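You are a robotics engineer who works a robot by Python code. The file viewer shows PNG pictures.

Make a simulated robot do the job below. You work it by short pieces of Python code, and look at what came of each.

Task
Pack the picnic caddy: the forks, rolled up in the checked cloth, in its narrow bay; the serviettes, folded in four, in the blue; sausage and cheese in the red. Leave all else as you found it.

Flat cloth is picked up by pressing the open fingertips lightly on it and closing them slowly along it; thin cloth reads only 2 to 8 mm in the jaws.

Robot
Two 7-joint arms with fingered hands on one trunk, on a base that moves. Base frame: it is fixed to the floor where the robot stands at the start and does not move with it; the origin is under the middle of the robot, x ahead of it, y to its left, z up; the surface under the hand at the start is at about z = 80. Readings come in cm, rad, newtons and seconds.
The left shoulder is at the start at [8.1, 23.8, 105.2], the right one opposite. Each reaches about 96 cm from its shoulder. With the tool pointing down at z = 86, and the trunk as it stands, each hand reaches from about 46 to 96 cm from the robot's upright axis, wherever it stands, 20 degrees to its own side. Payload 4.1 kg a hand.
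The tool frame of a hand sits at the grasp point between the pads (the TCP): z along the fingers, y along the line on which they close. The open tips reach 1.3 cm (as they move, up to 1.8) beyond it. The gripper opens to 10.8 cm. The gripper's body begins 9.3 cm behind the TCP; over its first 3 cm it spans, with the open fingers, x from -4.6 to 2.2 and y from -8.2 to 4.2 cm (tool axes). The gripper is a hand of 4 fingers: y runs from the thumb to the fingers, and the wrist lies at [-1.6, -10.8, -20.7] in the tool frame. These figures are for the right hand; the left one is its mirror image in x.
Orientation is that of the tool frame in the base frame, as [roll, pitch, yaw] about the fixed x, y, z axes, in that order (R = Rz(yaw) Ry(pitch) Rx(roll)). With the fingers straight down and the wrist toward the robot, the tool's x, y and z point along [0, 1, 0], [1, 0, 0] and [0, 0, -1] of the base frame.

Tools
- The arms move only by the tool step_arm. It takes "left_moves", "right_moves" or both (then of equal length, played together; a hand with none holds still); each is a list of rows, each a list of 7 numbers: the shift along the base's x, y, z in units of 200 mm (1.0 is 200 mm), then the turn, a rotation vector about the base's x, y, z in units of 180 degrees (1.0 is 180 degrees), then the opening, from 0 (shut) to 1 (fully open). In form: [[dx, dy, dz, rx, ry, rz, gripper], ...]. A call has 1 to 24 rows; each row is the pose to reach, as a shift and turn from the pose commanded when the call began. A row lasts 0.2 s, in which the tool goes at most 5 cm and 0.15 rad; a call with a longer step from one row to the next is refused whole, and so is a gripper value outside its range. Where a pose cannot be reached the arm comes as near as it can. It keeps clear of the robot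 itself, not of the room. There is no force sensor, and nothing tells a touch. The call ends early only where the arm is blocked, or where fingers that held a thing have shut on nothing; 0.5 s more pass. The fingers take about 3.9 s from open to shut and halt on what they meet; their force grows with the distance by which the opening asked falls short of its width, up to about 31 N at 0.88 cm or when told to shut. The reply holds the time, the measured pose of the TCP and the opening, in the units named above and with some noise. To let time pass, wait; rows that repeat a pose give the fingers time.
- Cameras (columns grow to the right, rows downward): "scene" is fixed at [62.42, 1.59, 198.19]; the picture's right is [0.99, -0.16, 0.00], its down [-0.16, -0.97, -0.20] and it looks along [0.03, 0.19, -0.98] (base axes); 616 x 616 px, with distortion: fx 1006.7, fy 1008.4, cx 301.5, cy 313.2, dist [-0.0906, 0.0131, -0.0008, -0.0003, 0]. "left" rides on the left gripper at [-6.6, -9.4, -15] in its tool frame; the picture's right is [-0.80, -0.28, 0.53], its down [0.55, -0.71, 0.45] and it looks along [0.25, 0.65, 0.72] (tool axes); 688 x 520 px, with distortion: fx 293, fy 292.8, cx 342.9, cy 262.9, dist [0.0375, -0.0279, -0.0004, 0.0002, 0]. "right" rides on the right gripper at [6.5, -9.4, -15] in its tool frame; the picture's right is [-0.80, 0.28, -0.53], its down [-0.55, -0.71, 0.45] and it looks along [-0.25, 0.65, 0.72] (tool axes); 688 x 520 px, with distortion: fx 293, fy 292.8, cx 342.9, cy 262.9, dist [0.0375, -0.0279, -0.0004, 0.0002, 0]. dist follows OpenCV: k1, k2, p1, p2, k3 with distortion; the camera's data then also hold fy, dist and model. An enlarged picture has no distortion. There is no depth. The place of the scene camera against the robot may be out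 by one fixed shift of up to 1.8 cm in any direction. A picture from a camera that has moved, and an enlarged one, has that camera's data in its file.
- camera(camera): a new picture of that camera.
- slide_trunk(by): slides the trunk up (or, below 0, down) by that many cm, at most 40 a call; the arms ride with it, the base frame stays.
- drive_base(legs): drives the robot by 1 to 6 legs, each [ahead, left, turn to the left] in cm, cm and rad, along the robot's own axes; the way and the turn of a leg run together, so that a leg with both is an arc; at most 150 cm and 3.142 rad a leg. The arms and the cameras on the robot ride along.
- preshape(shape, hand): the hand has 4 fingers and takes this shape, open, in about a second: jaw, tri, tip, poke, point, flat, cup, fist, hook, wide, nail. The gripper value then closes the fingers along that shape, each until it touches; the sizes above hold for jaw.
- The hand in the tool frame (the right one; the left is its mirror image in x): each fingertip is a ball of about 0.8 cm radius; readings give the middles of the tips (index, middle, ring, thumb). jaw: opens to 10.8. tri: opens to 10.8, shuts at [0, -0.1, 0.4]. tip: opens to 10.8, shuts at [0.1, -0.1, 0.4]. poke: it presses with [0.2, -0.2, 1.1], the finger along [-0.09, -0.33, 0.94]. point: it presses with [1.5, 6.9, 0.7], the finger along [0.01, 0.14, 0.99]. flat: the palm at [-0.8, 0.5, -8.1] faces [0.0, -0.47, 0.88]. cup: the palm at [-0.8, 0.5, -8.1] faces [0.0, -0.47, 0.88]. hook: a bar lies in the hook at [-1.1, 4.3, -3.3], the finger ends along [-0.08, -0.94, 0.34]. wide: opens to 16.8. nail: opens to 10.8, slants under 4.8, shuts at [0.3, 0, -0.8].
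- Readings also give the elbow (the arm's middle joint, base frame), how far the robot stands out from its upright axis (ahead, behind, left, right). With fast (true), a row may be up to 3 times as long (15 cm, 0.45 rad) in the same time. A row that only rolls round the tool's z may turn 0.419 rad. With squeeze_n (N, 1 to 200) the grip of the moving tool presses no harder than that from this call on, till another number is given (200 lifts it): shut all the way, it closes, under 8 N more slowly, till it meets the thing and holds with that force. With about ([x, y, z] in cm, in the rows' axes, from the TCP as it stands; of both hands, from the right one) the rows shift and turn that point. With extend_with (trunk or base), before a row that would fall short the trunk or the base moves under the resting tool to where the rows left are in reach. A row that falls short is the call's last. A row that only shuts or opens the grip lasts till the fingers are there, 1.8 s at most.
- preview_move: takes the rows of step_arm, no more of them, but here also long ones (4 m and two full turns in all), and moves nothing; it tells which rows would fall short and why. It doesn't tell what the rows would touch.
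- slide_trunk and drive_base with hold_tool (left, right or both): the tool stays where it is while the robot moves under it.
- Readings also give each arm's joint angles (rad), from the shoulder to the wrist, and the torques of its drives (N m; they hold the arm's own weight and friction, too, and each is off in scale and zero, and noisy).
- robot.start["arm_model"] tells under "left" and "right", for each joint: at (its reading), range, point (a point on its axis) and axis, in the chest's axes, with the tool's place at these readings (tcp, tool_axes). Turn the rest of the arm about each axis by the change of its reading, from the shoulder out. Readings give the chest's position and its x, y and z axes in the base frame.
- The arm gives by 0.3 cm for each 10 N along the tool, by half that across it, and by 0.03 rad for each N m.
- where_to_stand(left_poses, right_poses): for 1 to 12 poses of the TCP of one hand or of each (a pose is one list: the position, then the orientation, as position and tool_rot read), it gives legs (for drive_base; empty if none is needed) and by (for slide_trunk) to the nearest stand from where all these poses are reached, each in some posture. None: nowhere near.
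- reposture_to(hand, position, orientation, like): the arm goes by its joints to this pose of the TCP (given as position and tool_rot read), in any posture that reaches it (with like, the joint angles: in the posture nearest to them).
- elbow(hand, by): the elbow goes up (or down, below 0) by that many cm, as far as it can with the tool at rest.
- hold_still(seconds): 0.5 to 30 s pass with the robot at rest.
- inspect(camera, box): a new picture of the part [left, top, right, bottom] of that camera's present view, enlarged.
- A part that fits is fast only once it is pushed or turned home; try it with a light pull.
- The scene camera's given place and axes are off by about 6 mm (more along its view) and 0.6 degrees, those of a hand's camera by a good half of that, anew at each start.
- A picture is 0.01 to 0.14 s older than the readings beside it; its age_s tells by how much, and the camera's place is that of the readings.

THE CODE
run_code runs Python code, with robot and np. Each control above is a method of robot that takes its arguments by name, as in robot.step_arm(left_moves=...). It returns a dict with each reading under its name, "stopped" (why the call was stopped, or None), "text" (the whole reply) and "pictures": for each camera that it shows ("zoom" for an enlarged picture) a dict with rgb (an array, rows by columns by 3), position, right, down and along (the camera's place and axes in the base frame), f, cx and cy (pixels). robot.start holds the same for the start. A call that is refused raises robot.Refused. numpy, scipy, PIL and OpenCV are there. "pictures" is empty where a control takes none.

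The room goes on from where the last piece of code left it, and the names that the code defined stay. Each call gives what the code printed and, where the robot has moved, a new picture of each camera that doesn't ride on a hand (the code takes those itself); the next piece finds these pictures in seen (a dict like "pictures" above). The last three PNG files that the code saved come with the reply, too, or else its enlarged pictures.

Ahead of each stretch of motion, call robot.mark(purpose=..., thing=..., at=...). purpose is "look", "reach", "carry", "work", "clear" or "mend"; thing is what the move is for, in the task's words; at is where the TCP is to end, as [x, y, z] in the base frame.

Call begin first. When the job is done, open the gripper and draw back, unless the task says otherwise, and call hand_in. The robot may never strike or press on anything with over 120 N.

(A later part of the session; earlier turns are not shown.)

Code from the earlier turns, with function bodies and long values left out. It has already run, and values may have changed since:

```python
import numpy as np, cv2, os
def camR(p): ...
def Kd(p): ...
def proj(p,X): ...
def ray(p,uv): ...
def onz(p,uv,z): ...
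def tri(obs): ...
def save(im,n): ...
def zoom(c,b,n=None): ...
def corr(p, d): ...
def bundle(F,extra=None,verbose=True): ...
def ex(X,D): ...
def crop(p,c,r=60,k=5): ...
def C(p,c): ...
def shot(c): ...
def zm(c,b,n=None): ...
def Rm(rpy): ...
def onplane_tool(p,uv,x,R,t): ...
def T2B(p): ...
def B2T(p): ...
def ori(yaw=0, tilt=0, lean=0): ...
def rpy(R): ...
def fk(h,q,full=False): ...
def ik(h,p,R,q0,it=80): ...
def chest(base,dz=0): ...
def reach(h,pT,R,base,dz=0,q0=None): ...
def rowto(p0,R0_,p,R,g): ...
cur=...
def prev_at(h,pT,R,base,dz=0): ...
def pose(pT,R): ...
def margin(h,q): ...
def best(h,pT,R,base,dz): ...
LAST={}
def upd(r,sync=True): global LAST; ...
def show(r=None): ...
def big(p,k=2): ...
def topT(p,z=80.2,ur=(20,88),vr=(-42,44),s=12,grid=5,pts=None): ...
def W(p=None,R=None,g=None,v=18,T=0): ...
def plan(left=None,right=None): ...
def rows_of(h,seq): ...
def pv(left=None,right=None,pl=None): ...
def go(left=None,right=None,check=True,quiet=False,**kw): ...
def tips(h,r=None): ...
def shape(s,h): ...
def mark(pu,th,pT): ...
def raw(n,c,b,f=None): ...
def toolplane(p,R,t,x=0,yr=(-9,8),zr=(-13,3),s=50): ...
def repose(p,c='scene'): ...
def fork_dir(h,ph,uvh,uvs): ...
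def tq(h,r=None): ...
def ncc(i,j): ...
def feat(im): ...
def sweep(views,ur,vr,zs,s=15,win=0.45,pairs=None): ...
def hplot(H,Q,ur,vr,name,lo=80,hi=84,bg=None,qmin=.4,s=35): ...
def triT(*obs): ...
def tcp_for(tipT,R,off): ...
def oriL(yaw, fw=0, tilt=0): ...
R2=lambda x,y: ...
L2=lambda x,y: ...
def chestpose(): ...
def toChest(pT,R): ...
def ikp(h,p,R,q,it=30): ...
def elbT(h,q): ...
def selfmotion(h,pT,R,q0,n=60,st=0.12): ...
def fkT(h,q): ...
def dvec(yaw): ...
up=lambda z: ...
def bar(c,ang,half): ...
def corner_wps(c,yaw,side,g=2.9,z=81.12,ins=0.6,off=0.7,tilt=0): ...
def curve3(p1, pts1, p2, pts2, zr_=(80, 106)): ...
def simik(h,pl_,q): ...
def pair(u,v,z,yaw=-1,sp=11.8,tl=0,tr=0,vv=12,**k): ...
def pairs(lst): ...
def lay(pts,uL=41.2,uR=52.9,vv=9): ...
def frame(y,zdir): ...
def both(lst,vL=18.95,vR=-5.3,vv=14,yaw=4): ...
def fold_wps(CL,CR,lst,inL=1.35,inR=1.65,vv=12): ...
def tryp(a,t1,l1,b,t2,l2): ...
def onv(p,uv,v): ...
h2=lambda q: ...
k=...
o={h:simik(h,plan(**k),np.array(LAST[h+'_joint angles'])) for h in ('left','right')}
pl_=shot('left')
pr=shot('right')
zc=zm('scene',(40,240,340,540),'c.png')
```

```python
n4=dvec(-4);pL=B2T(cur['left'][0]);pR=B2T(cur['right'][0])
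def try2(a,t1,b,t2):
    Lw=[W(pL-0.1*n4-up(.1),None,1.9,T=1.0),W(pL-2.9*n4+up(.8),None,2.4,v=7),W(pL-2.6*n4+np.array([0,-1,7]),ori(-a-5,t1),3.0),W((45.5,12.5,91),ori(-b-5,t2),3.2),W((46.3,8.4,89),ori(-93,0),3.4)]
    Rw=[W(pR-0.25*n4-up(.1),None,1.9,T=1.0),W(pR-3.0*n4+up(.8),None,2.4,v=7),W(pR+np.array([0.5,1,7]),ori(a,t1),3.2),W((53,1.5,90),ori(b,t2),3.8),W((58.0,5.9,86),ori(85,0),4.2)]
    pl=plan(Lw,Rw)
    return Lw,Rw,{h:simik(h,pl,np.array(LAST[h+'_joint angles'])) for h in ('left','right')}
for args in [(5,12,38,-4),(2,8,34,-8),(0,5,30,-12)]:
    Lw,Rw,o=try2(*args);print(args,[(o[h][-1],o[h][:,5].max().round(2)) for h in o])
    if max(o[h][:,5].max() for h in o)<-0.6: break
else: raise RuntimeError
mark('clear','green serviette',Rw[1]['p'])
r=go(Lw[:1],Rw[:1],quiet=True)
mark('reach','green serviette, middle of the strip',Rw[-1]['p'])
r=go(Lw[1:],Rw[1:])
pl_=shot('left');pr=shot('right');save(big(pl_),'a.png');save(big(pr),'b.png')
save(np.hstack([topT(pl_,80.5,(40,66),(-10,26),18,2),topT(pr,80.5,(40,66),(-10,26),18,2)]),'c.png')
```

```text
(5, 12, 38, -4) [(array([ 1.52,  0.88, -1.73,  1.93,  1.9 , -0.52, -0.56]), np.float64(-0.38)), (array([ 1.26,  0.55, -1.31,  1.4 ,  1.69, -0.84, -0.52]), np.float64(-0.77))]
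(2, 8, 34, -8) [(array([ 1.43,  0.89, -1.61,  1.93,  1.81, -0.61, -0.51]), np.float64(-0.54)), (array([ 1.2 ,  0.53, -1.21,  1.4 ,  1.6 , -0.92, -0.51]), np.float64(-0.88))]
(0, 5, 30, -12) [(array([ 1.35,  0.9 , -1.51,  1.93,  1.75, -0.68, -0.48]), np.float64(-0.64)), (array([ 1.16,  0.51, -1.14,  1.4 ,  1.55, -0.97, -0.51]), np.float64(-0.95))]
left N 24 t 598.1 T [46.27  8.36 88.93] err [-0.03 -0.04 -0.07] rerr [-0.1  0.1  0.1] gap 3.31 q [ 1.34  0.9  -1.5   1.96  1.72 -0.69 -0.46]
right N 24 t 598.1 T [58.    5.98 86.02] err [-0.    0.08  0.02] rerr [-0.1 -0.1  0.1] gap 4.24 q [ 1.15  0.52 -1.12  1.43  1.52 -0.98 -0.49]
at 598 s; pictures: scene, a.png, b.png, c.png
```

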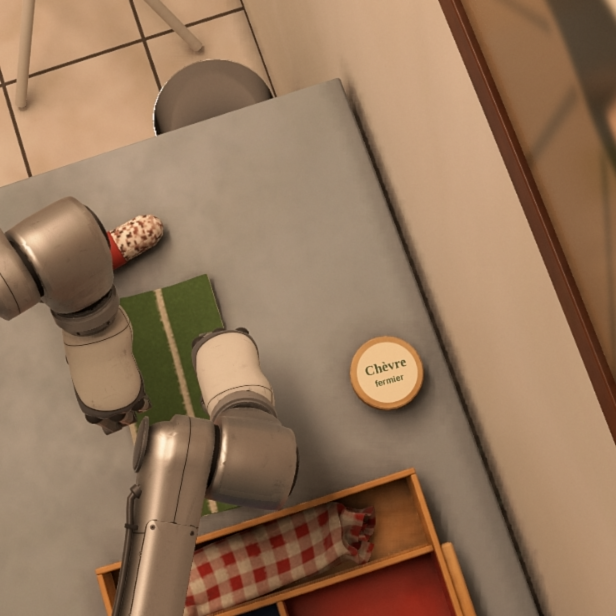

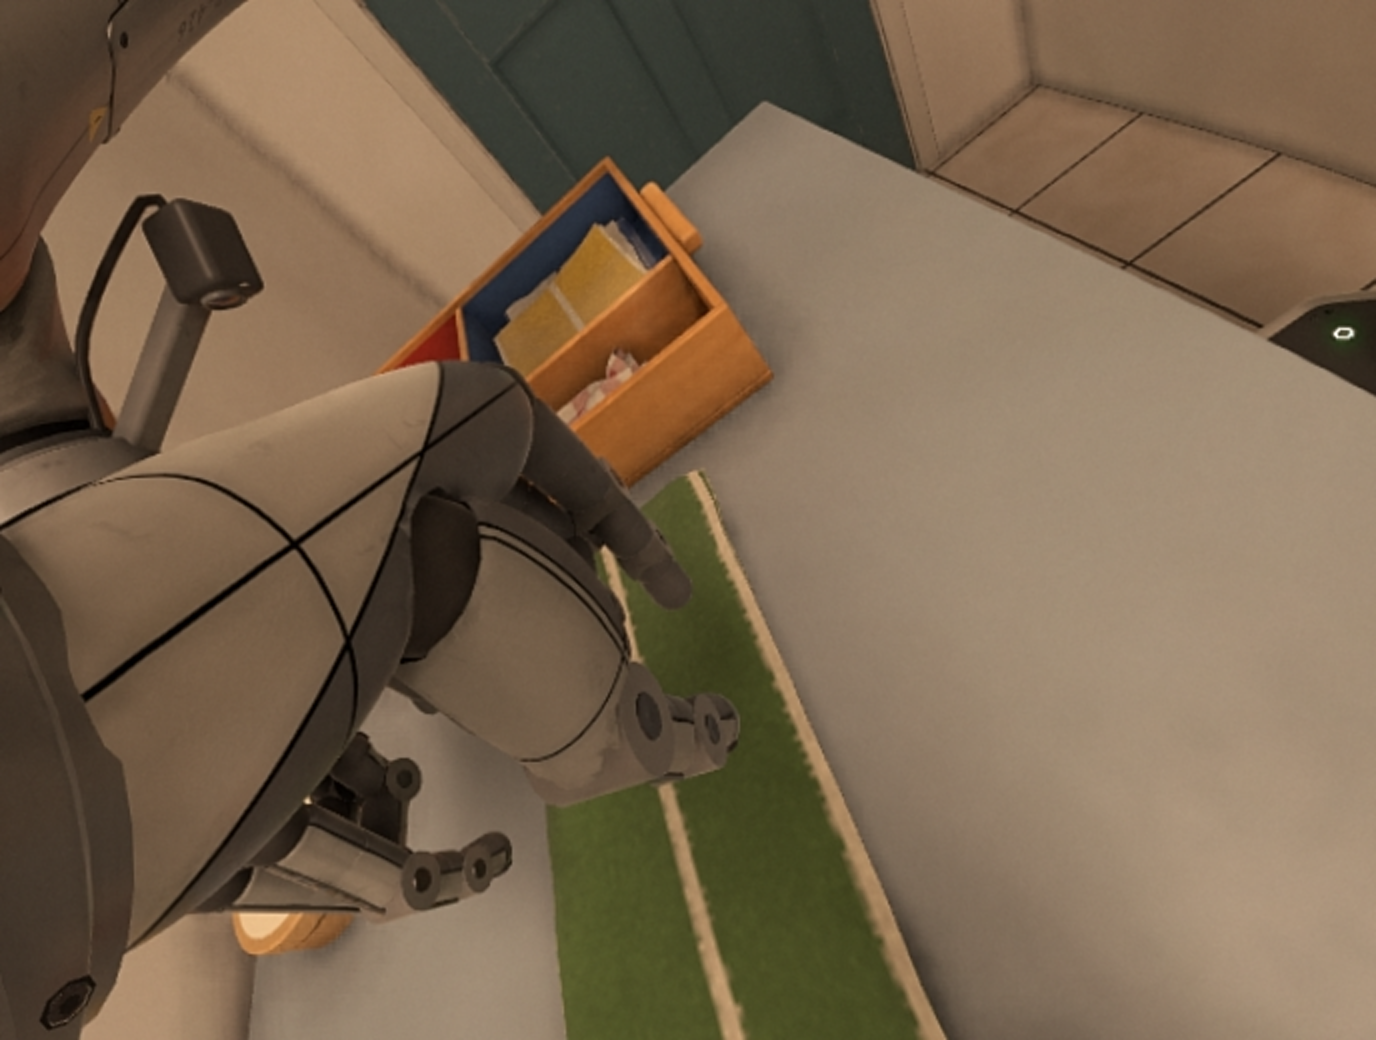

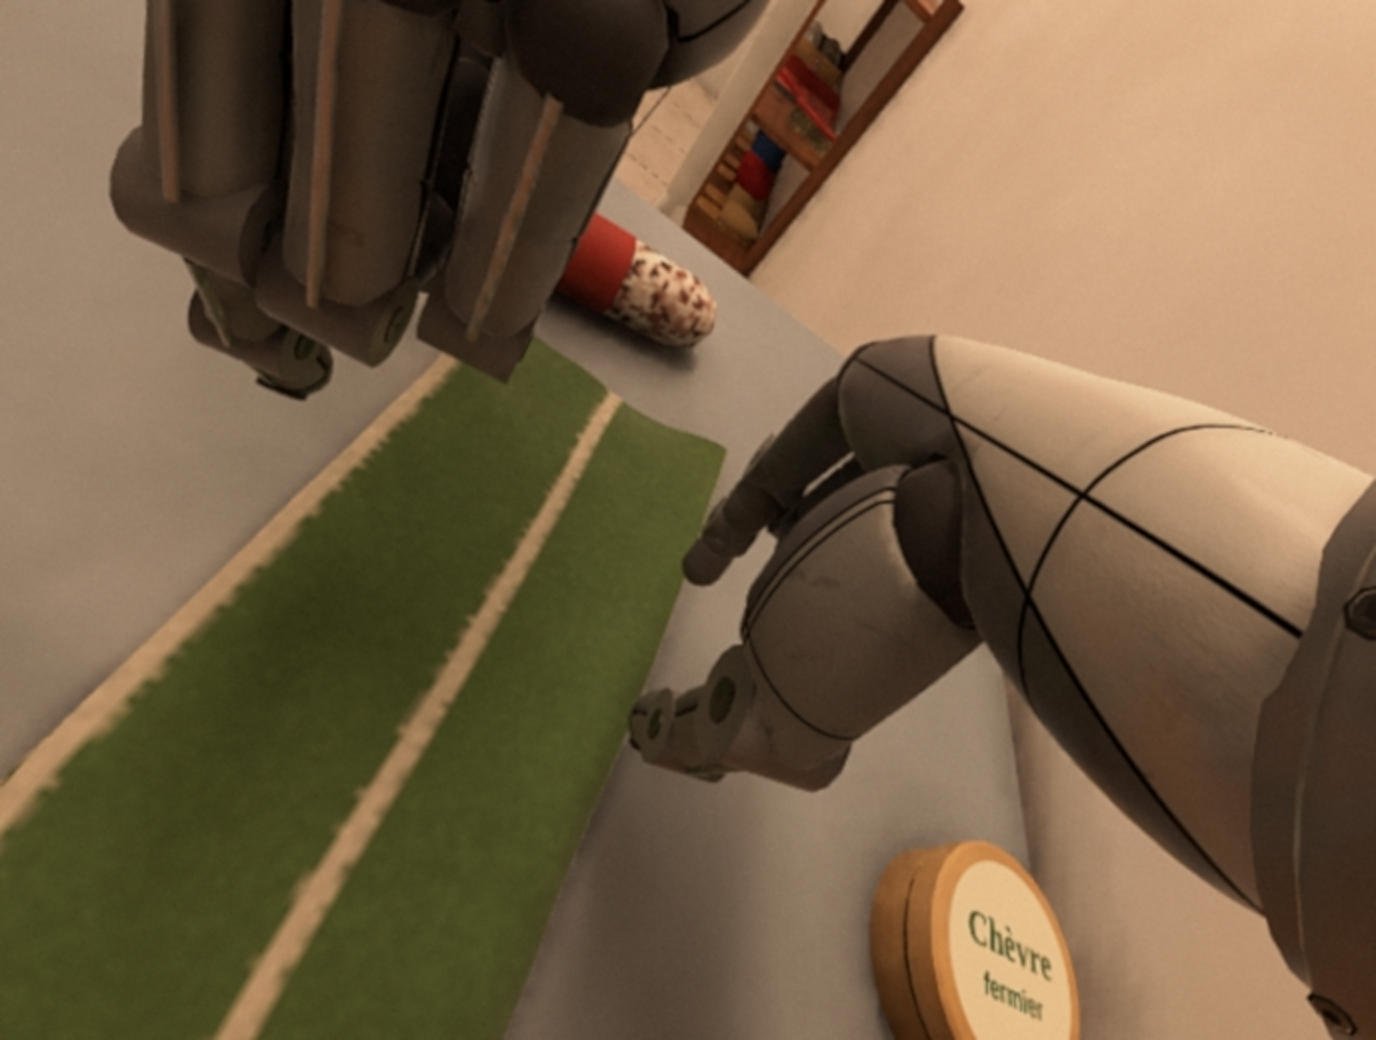

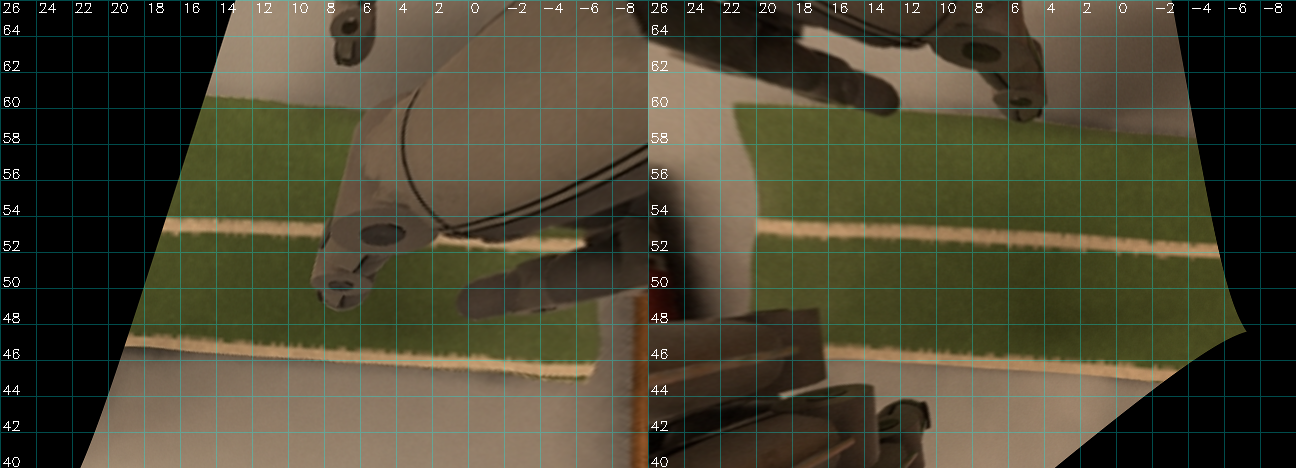

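```python
PR=np.array([57.95,5.95,81.12])
mark('reach','green serviette, middle of the strip',PR)
r=go(right=[W(PR+up(1.4),ori(86,0.5),4.2,v=8),W(PR,v=3),W(PR-up(.1),ori(86,1.2),0.3,T=3.0),W(None,None,0,T=.5)]);T_=tips('right');print(T_)
dd=np.linalg.norm(T_[0]-T_[3]);print('tip distance',dd)
if dd>1.4:
    mark('work','green serviette',(57.6,6,86.5))
    r=go(left=[W((46.2,6.7,86.8),ori(-94,0),3.6,v=5)],right=[W((57.6,6.0,86.5),ori(86,0),v=6)]);print(tips('right'))
pl_=shot('left');pr=shot('right')
za=zm('left',(290,250,490,400),'a.png')
zb=zm('right',(60,170,380,410),'b.png')
save(big(pl_),'c.png')
```

```text
right N 24 t 604.0 T [58.    5.94 81.16] err [ 0.05 -0.01  0.14] rerr [-0.2  0.1  0. ] gap 1.08 q [ 1.1   0.48 -1.14  1.34  1.54 -0.92 -0.6 ]
[[57.89  6.82 80.92]
 [58.91  5.55 87.51]
 [60.69  5.14 88.2 ]
 [57.79  5.28 81.02]]
tip distance 1.545477272560163
left N 6 t 605.7 T [46.22  6.72 86.75] err [ 0.02  0.02 -0.05] rerr [-0.1  0.3  0.1] gap 3.48 q [ 1.32  0.84 -1.52  1.91  1.69 -0.66 -0.46]
right N 6 t 605.7 T [57.64  5.97 86.54] err [ 0.04 -0.03  0.04] rerr [-0.   0.3 -0.1] gap 0.78 q [ 1.15  0.52 -1.12  1.44  1.54 -0.98 -0.5 ]
[[57.56  6.8  86.25]
 [58.61  5.62 92.99]
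 [60.36  5.29 93.59]
 [57.42  5.31 86.41]]
at 606 s; pictures: scene, a.png, b.png, c.png
```

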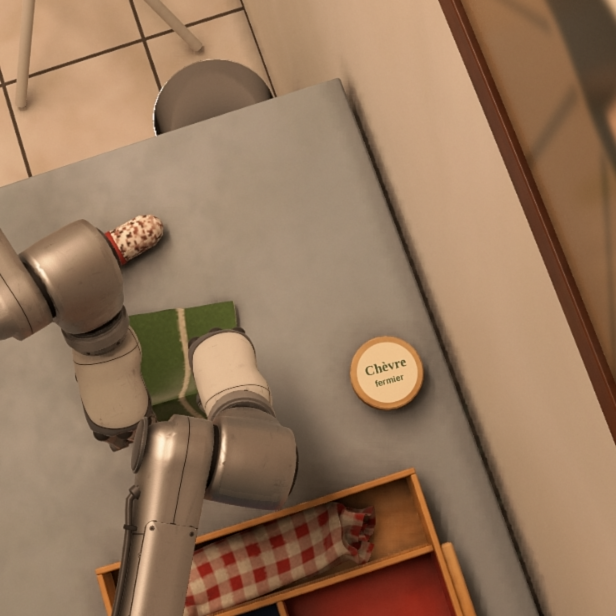

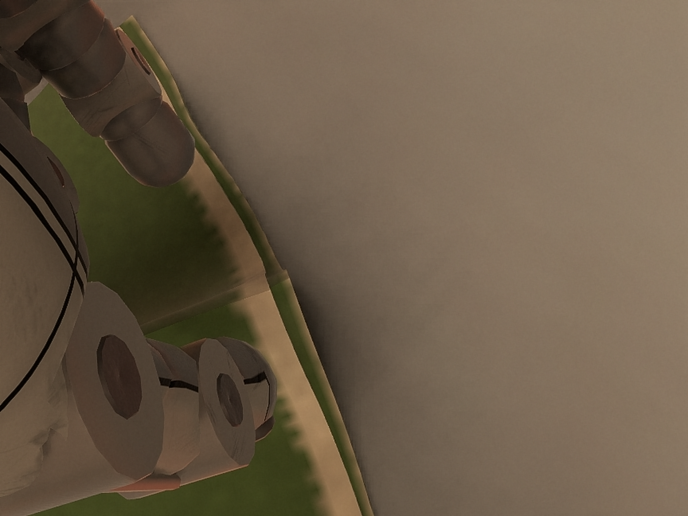

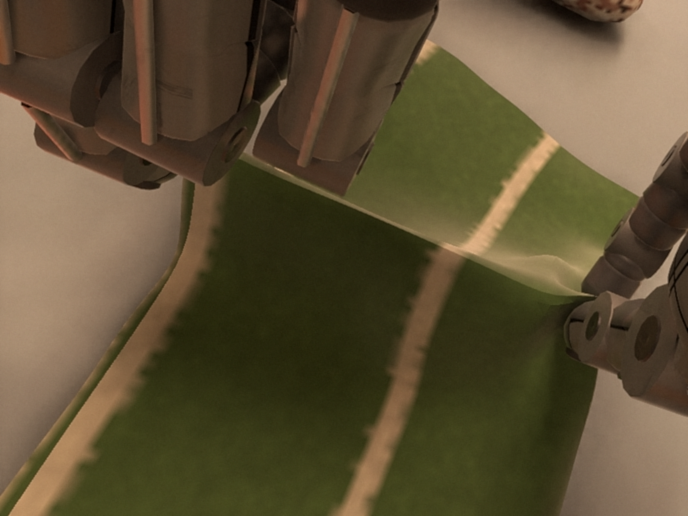

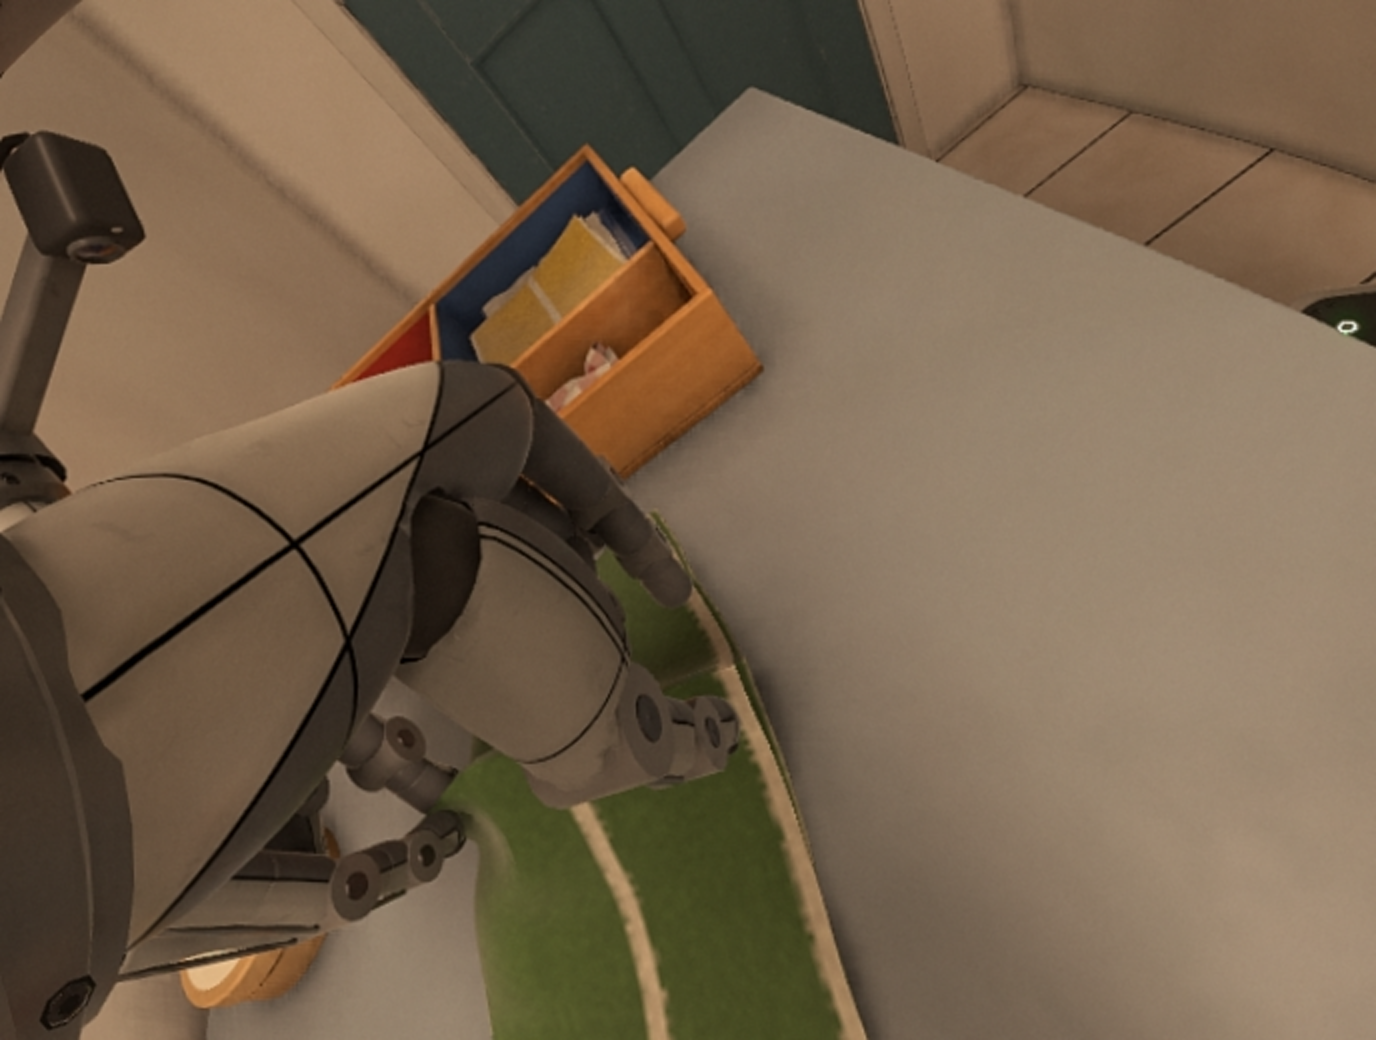

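```python
print('ridge',curve3(za,[(285,271),(265,279),(235,291),(190,310),(145,330)],zb,[(170,122),(243,156),(300,182),(380,218),(445,248),(520,281),(580,297)],(80,88)))
print('edge R',curve3(za,[(275,255),(250,205),(215,155),(190,115),(160,62)],zb,[(186,140),(183,185),(180,240),(165,275),(120,330),(70,405),(0,495)],(80,88)))
print('stripe top',triT((zb,(450,250)),(pl_,h2((578,795)))))
```

```text
ridge [[45.58  6.59 83.9   0.62]
 [46.    6.55 84.02  0.29]
 [46.63  6.49 84.2   0.5 ]
 [47.59  6.4  84.44  0.59]
 [48.56  6.34 84.71  0.49]]
edge R [[46.35  4.71 81.41  1.09]
 [46.51  2.83 80.87  0.58]
 [46.66  1.19 81.2   0.36]
 [46.8  -0.36 81.23  0.62]
 [46.8  -2.24 81.59  6.68]]
stripe top (array([53.26,  7.29, 83.94]), [0.27, 0.27])
at 606 s; pictures: none, as the robot has not moved
```

```python
PL=np.array([47.4,6.4,82.85])
mark('reach','green serviette, middle of the strip',PL)
r=go(left=[W(PL+up(2.2),ori(-94,0),3.2,v=6),W(PL,v=5),W(None,None,0.3,T=1.6),W(None,None,0,T=.5)]);T_=tips('left');dd=np.linalg.norm(T_[0]-T_[3]);print(T_,dd)
pl_=shot('left');za=zm('left',(290,250,490,400),'c.png')
if dd>1.38:
    k=pairs([pair(52.3,6.2,89.2,-2.5,10.9,vv=8),pair(52,4.8,96.5,-2,10.9,vv=10),pair(49.8,-3.5,100.5,-1,10.9,vv=12),pair(47.5,-11.5,99.6,-1,10.9,vv=12)])
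    o={h:simik(h,plan(**k),np.array(LAST[h+'_joint angles'])) for h in ('left','right')};print([(o[h][-1],o[h][:,5].max()) for h in o])
    assert max(o[h][:,5].max() for h in o)<-0.4
    mark('carry','green serviette',(47.5,-11.5,99.6))
    r=go(**k);print(tips('left')[[0,3]],tips('right')[[0,3]])
    pl_=shot('left');pr=shot('right');save(big(pl_),'a.png');save(big(pr),'b.png')
```

```text
left N 16 t 610.5 T [47.43  6.4  82.81] err [ 0.03  0.   -0.04] rerr [-0.1  0.2  0.1] gap 0.67 q [ 1.26  0.78 -1.53  1.81  1.68 -0.65 -0.53]
[[47.2   5.71 82.58]
 [48.37  6.56 89.21]
 [50.21  6.76 89.91]
 [47.42  7.27 82.62]] 1.5743570116082302
[(array([ 1.61,  0.56, -1.48,  1.92,  1.55, -0.71,  0.1 ]), np.float64(-0.6599924802353577)), (array([ 1.13,  0.98, -0.92,  1.79,  1.82, -1.18, -0.6 ]), np.float64(-0.9891941016051009))]
left N 17 t 615.5 T [ 42.08 -11.37  99.56] err [ 0.03  0.04 -0.04] rerr [-0.  -0.1 -0.1] gap 0.53 q [ 1.62  0.57 -1.49  1.93  1.55 -0.7   0.11]
right N 17 t 615.5 T [ 52.89 -11.64  99.62] err [-0.06 -0.04  0.02] rerr [-0.1  0.2  0.1] gap 0.47 q [ 1.14  1.   -0.93  1.81  1.83 -1.18 -0.59]
[[ 41.89 -12.08  99.33]
 [ 42.02 -10.51  99.37]] [[ 52.81 -10.77  99.25]
 [ 52.66 -12.18  99.51]]
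at 616 s; pictures: scene, c.png, a.png, b.png
```

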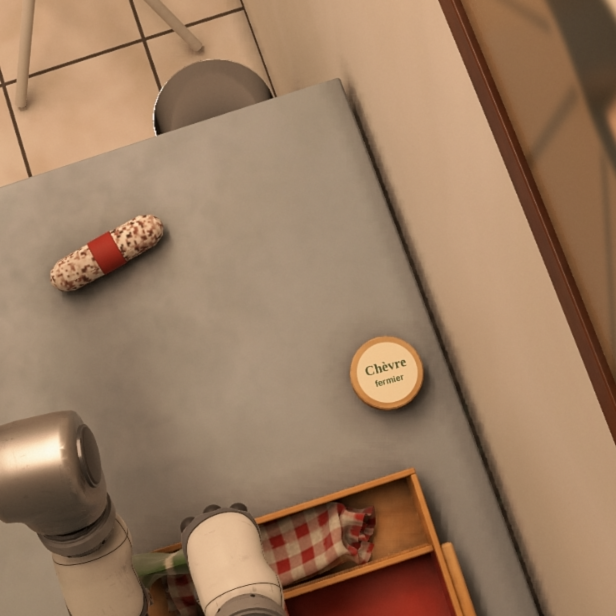

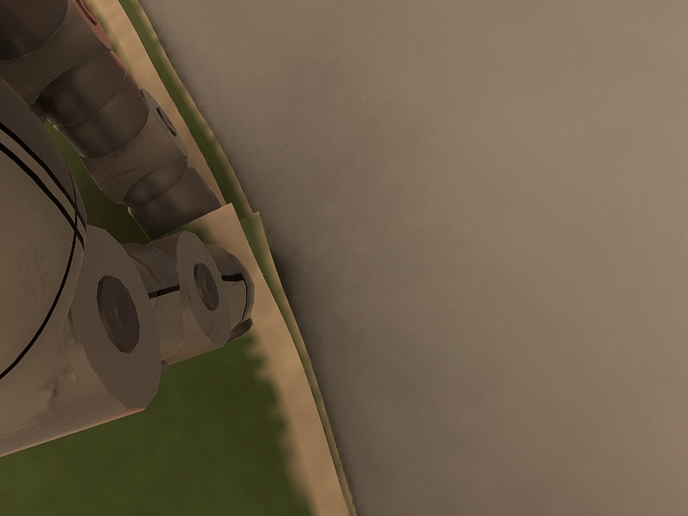

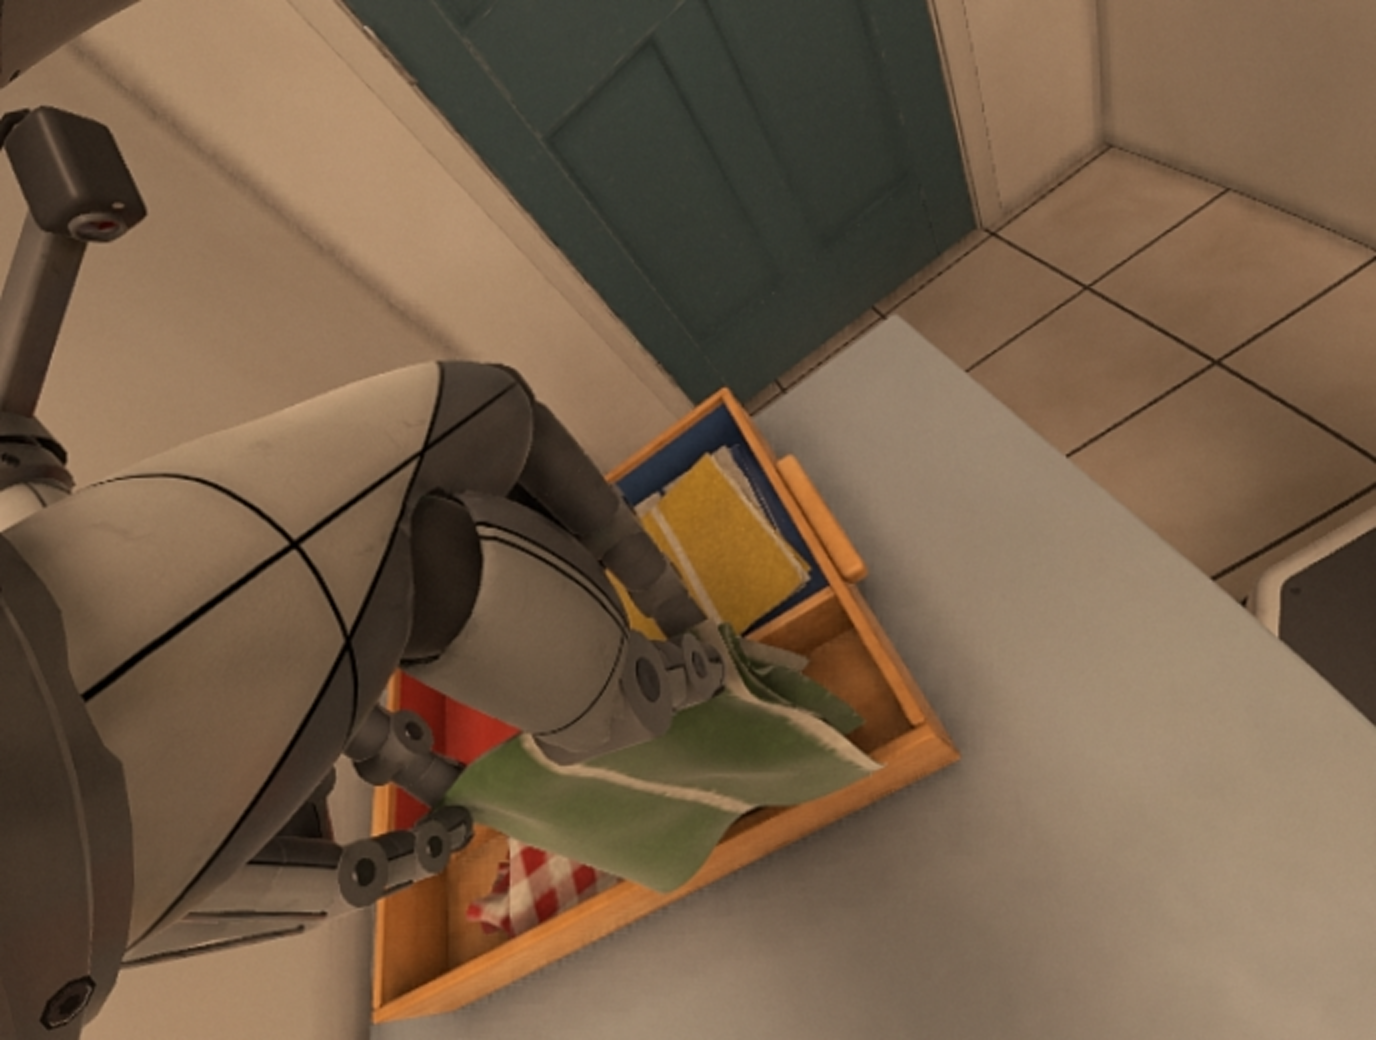

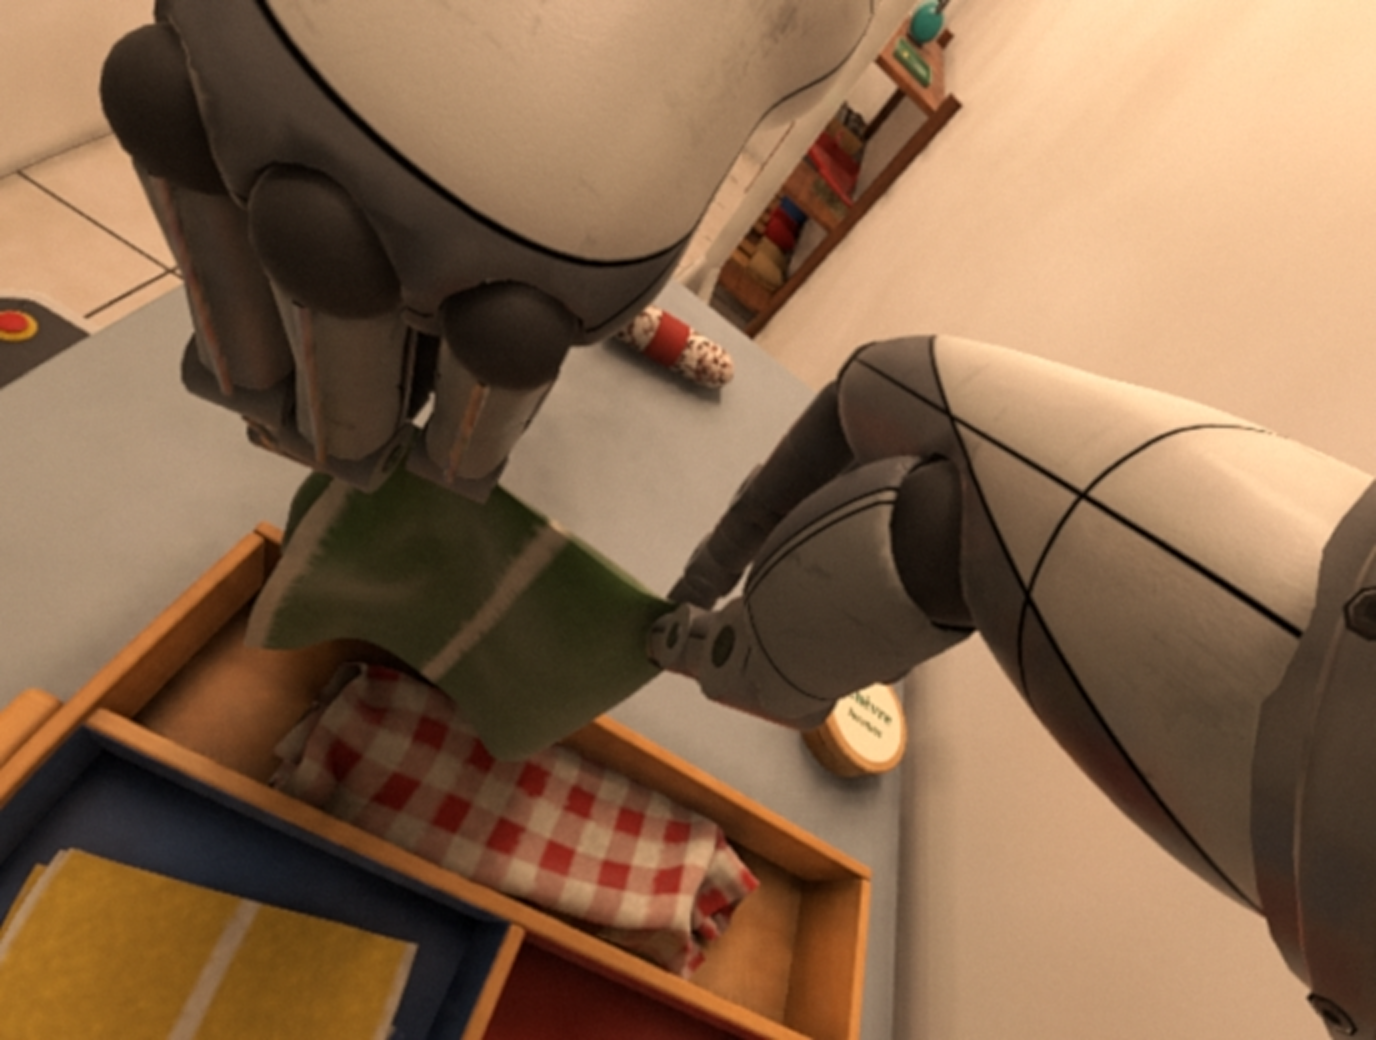

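```python
k=lay([(-14.4,97.3,0,0),(-21.5,95.5,0,0),(-25.6,92.9,0,0),(-29.0,90.3,0,0),(-31.1,88.2,0,0)],uL=42.0,uR=52.95)
mark('carry','green serviette into the blue bay',(52.95,-31.1,88.2))
r=go(**k);print(tips('left')[[0,3]],tips('right')[[0,3]])
pl_=shot('left');pr=shot('right');save(big(pl_),'a.png');save(big(pr),'b.png')
```

```text
left N 14 t 619.3 T [ 42.01 -31.11  88.11] err [ 0.01 -0.01 -0.09] rerr [-0.  -0.1 -0.1] gap 0.53 q [ 1.56 -0.03 -1.54  1.27  1.53 -0.65  0.01]
right N 14 t 619.3 T [ 52.93 -31.11  88.2 ] err [-0.02 -0.01  0.  ] rerr [0.1 0.1 0.1] gap 0.47 q [ 0.87  1.15 -0.86  1.55  1.95 -1.23 -1.13]
[[ 41.82 -31.82  87.88]
 [ 41.96 -30.25  87.92]] [[ 52.88 -30.14  87.85]
 [ 52.7  -31.65  88.09]]
at 619 s; pictures: scene, a.png, b.png
```

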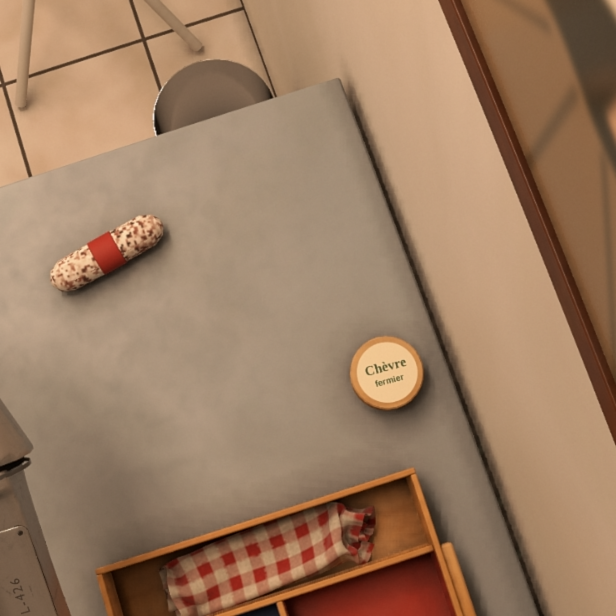

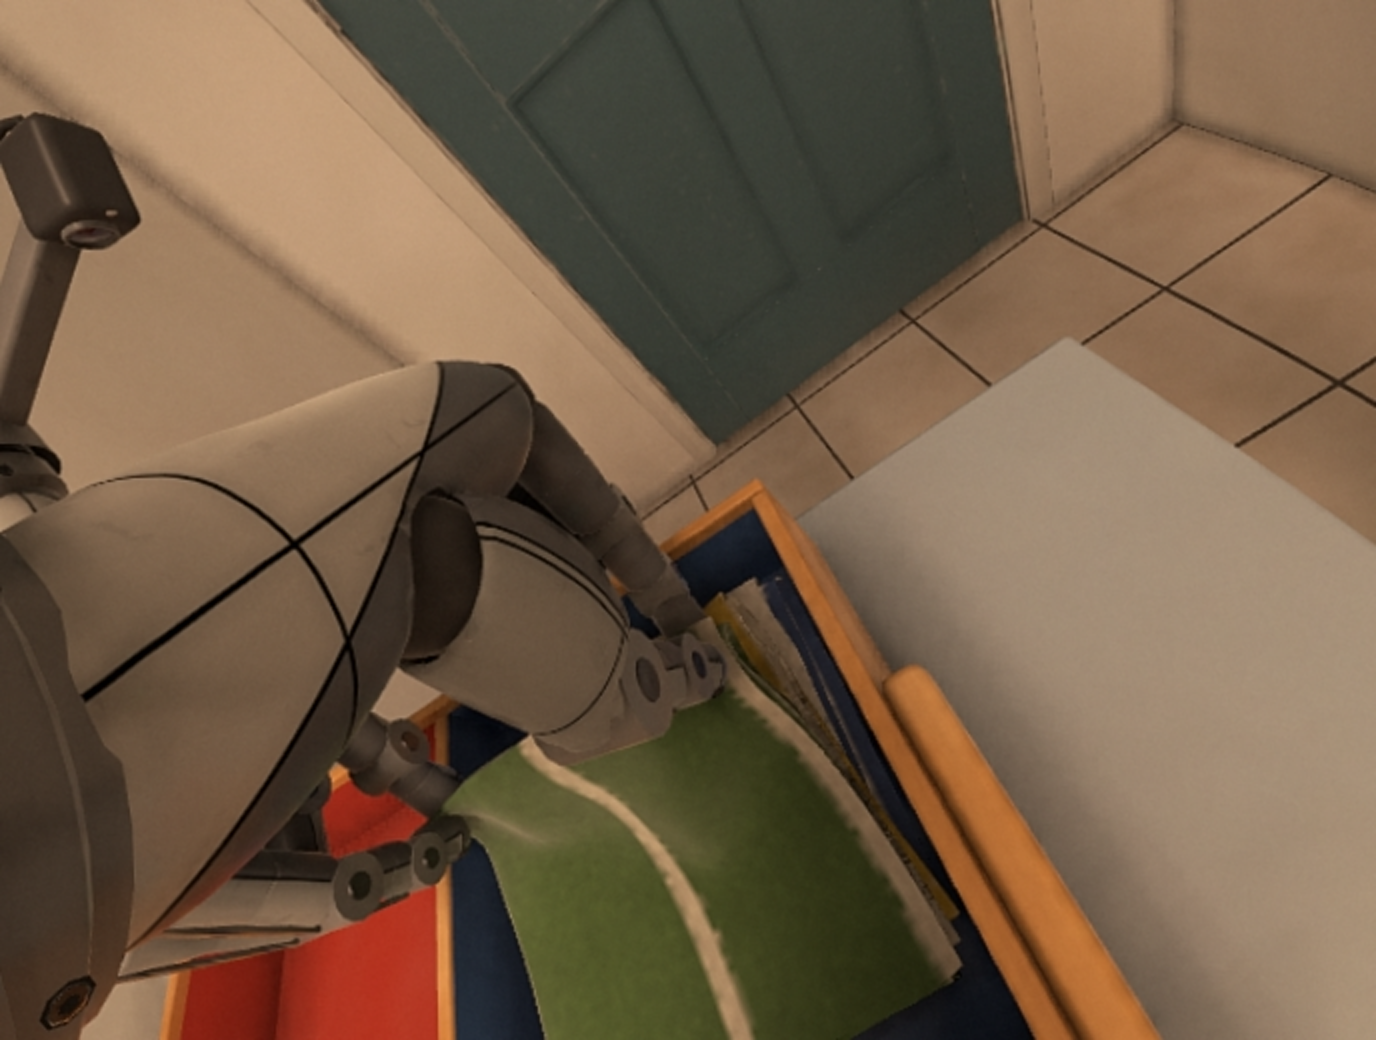

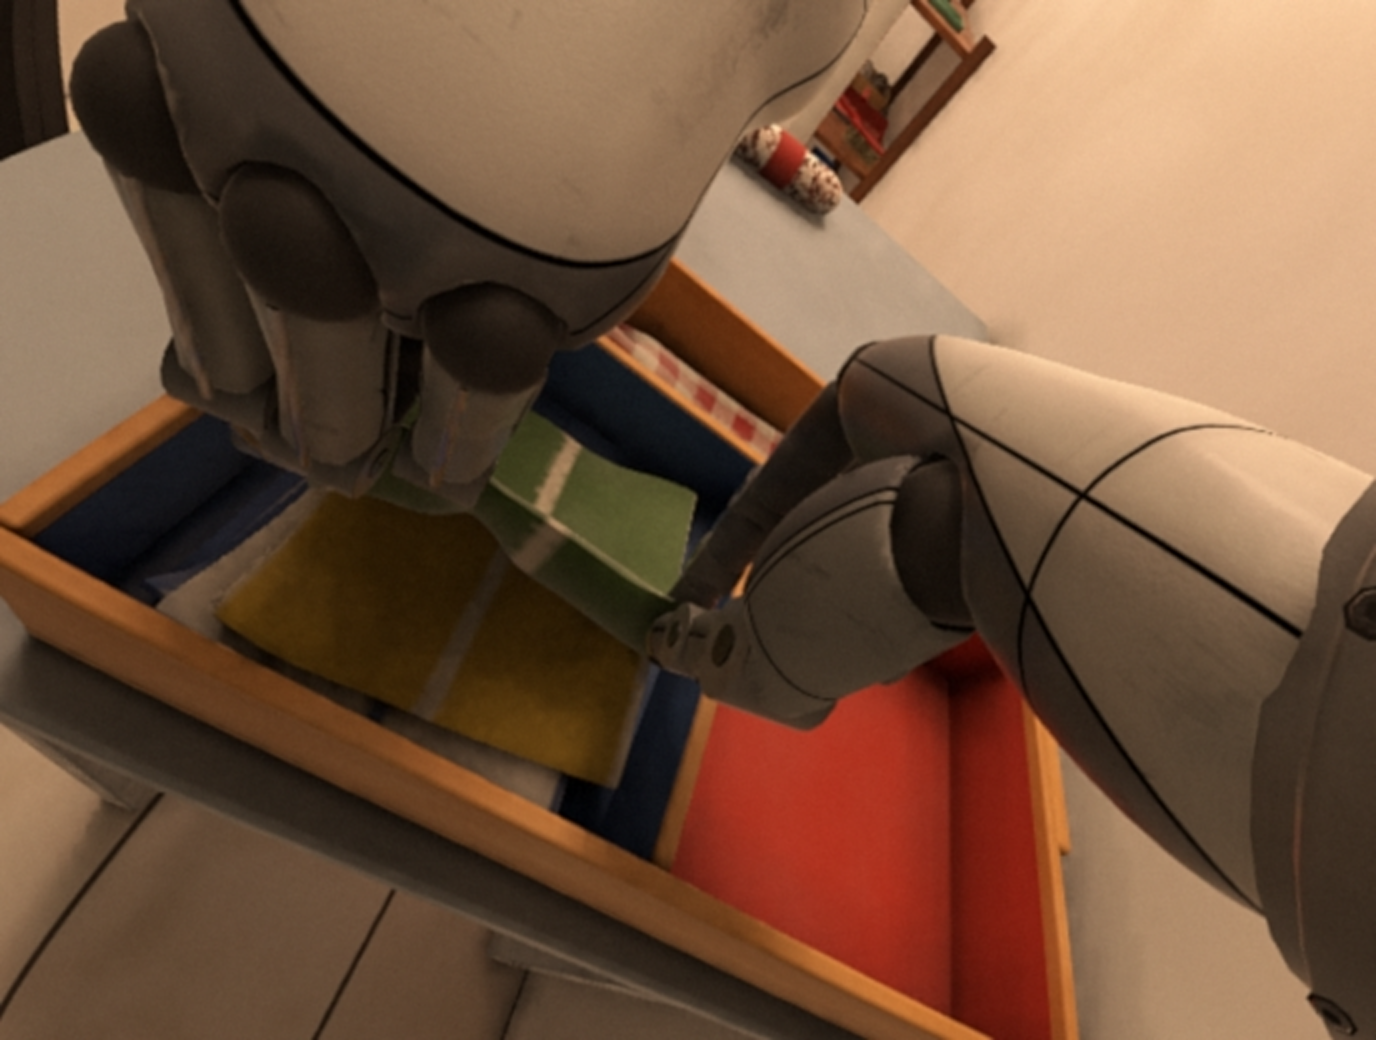

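```python
mark('carry','green serviette into the blue bay',(52.95,-31.7,86.1))
k=lay([(-31.7,86.1,0,0)],uL=42.0,uR=52.95,vv=4)
for h in k: k[h].append(W(None,None,1.8,T=1.0))
r=go(**k)
mark('clear','green serviette',(54,-29.5,95))
r=go(left=[W((42.0,-31.9,89.4),None,2.1,v=6),W((42.1,-29,95),None,2.4,v=12)],right=[W((52.95,-31.9,89.4),None,2.1,v=6),W((54,-29.5,95),None,2.4,v=12)])
pl_=shot('left');pr=shot('right');save(big(pl_),'a.png');save(big(pr),'b.png')
```

```text
left N 9 t 622.7 T [ 42.04 -31.7   86.02] err [ 0.04 -0.   -0.08] rerr [-0.  -0.2 -0.1] gap 1.65 q [ 1.53 -0.07 -1.55  1.22  1.52 -0.64 -0.02]
right N 9 t 622.7 T [ 52.95 -31.73  86.06] err [ 0.   -0.03 -0.04] rerr [0.1 0.1 0.1] gap 1.86 q [ 0.84  1.12 -0.86  1.52  1.94 -1.22 -1.17]
left N 7 t 624.5 T [ 42.07 -28.99  94.96] err [-0.03  0.01 -0.04] rerr [ 0.   0.1 -0.1] gap 2.19 q [ 1.64  0.09 -1.48  1.42  1.56 -0.71  0.07]
right N 7 t 624.5 T [ 53.99 -29.51  95.01] err [-0.01 -0.01  0.01] rerr [0.  0.2 0.1] gap 2.43 q [ 0.97  1.17 -0.84  1.58  1.99 -1.29 -1.03]
at 624 s; pictures: scene, a.png, b.png
```

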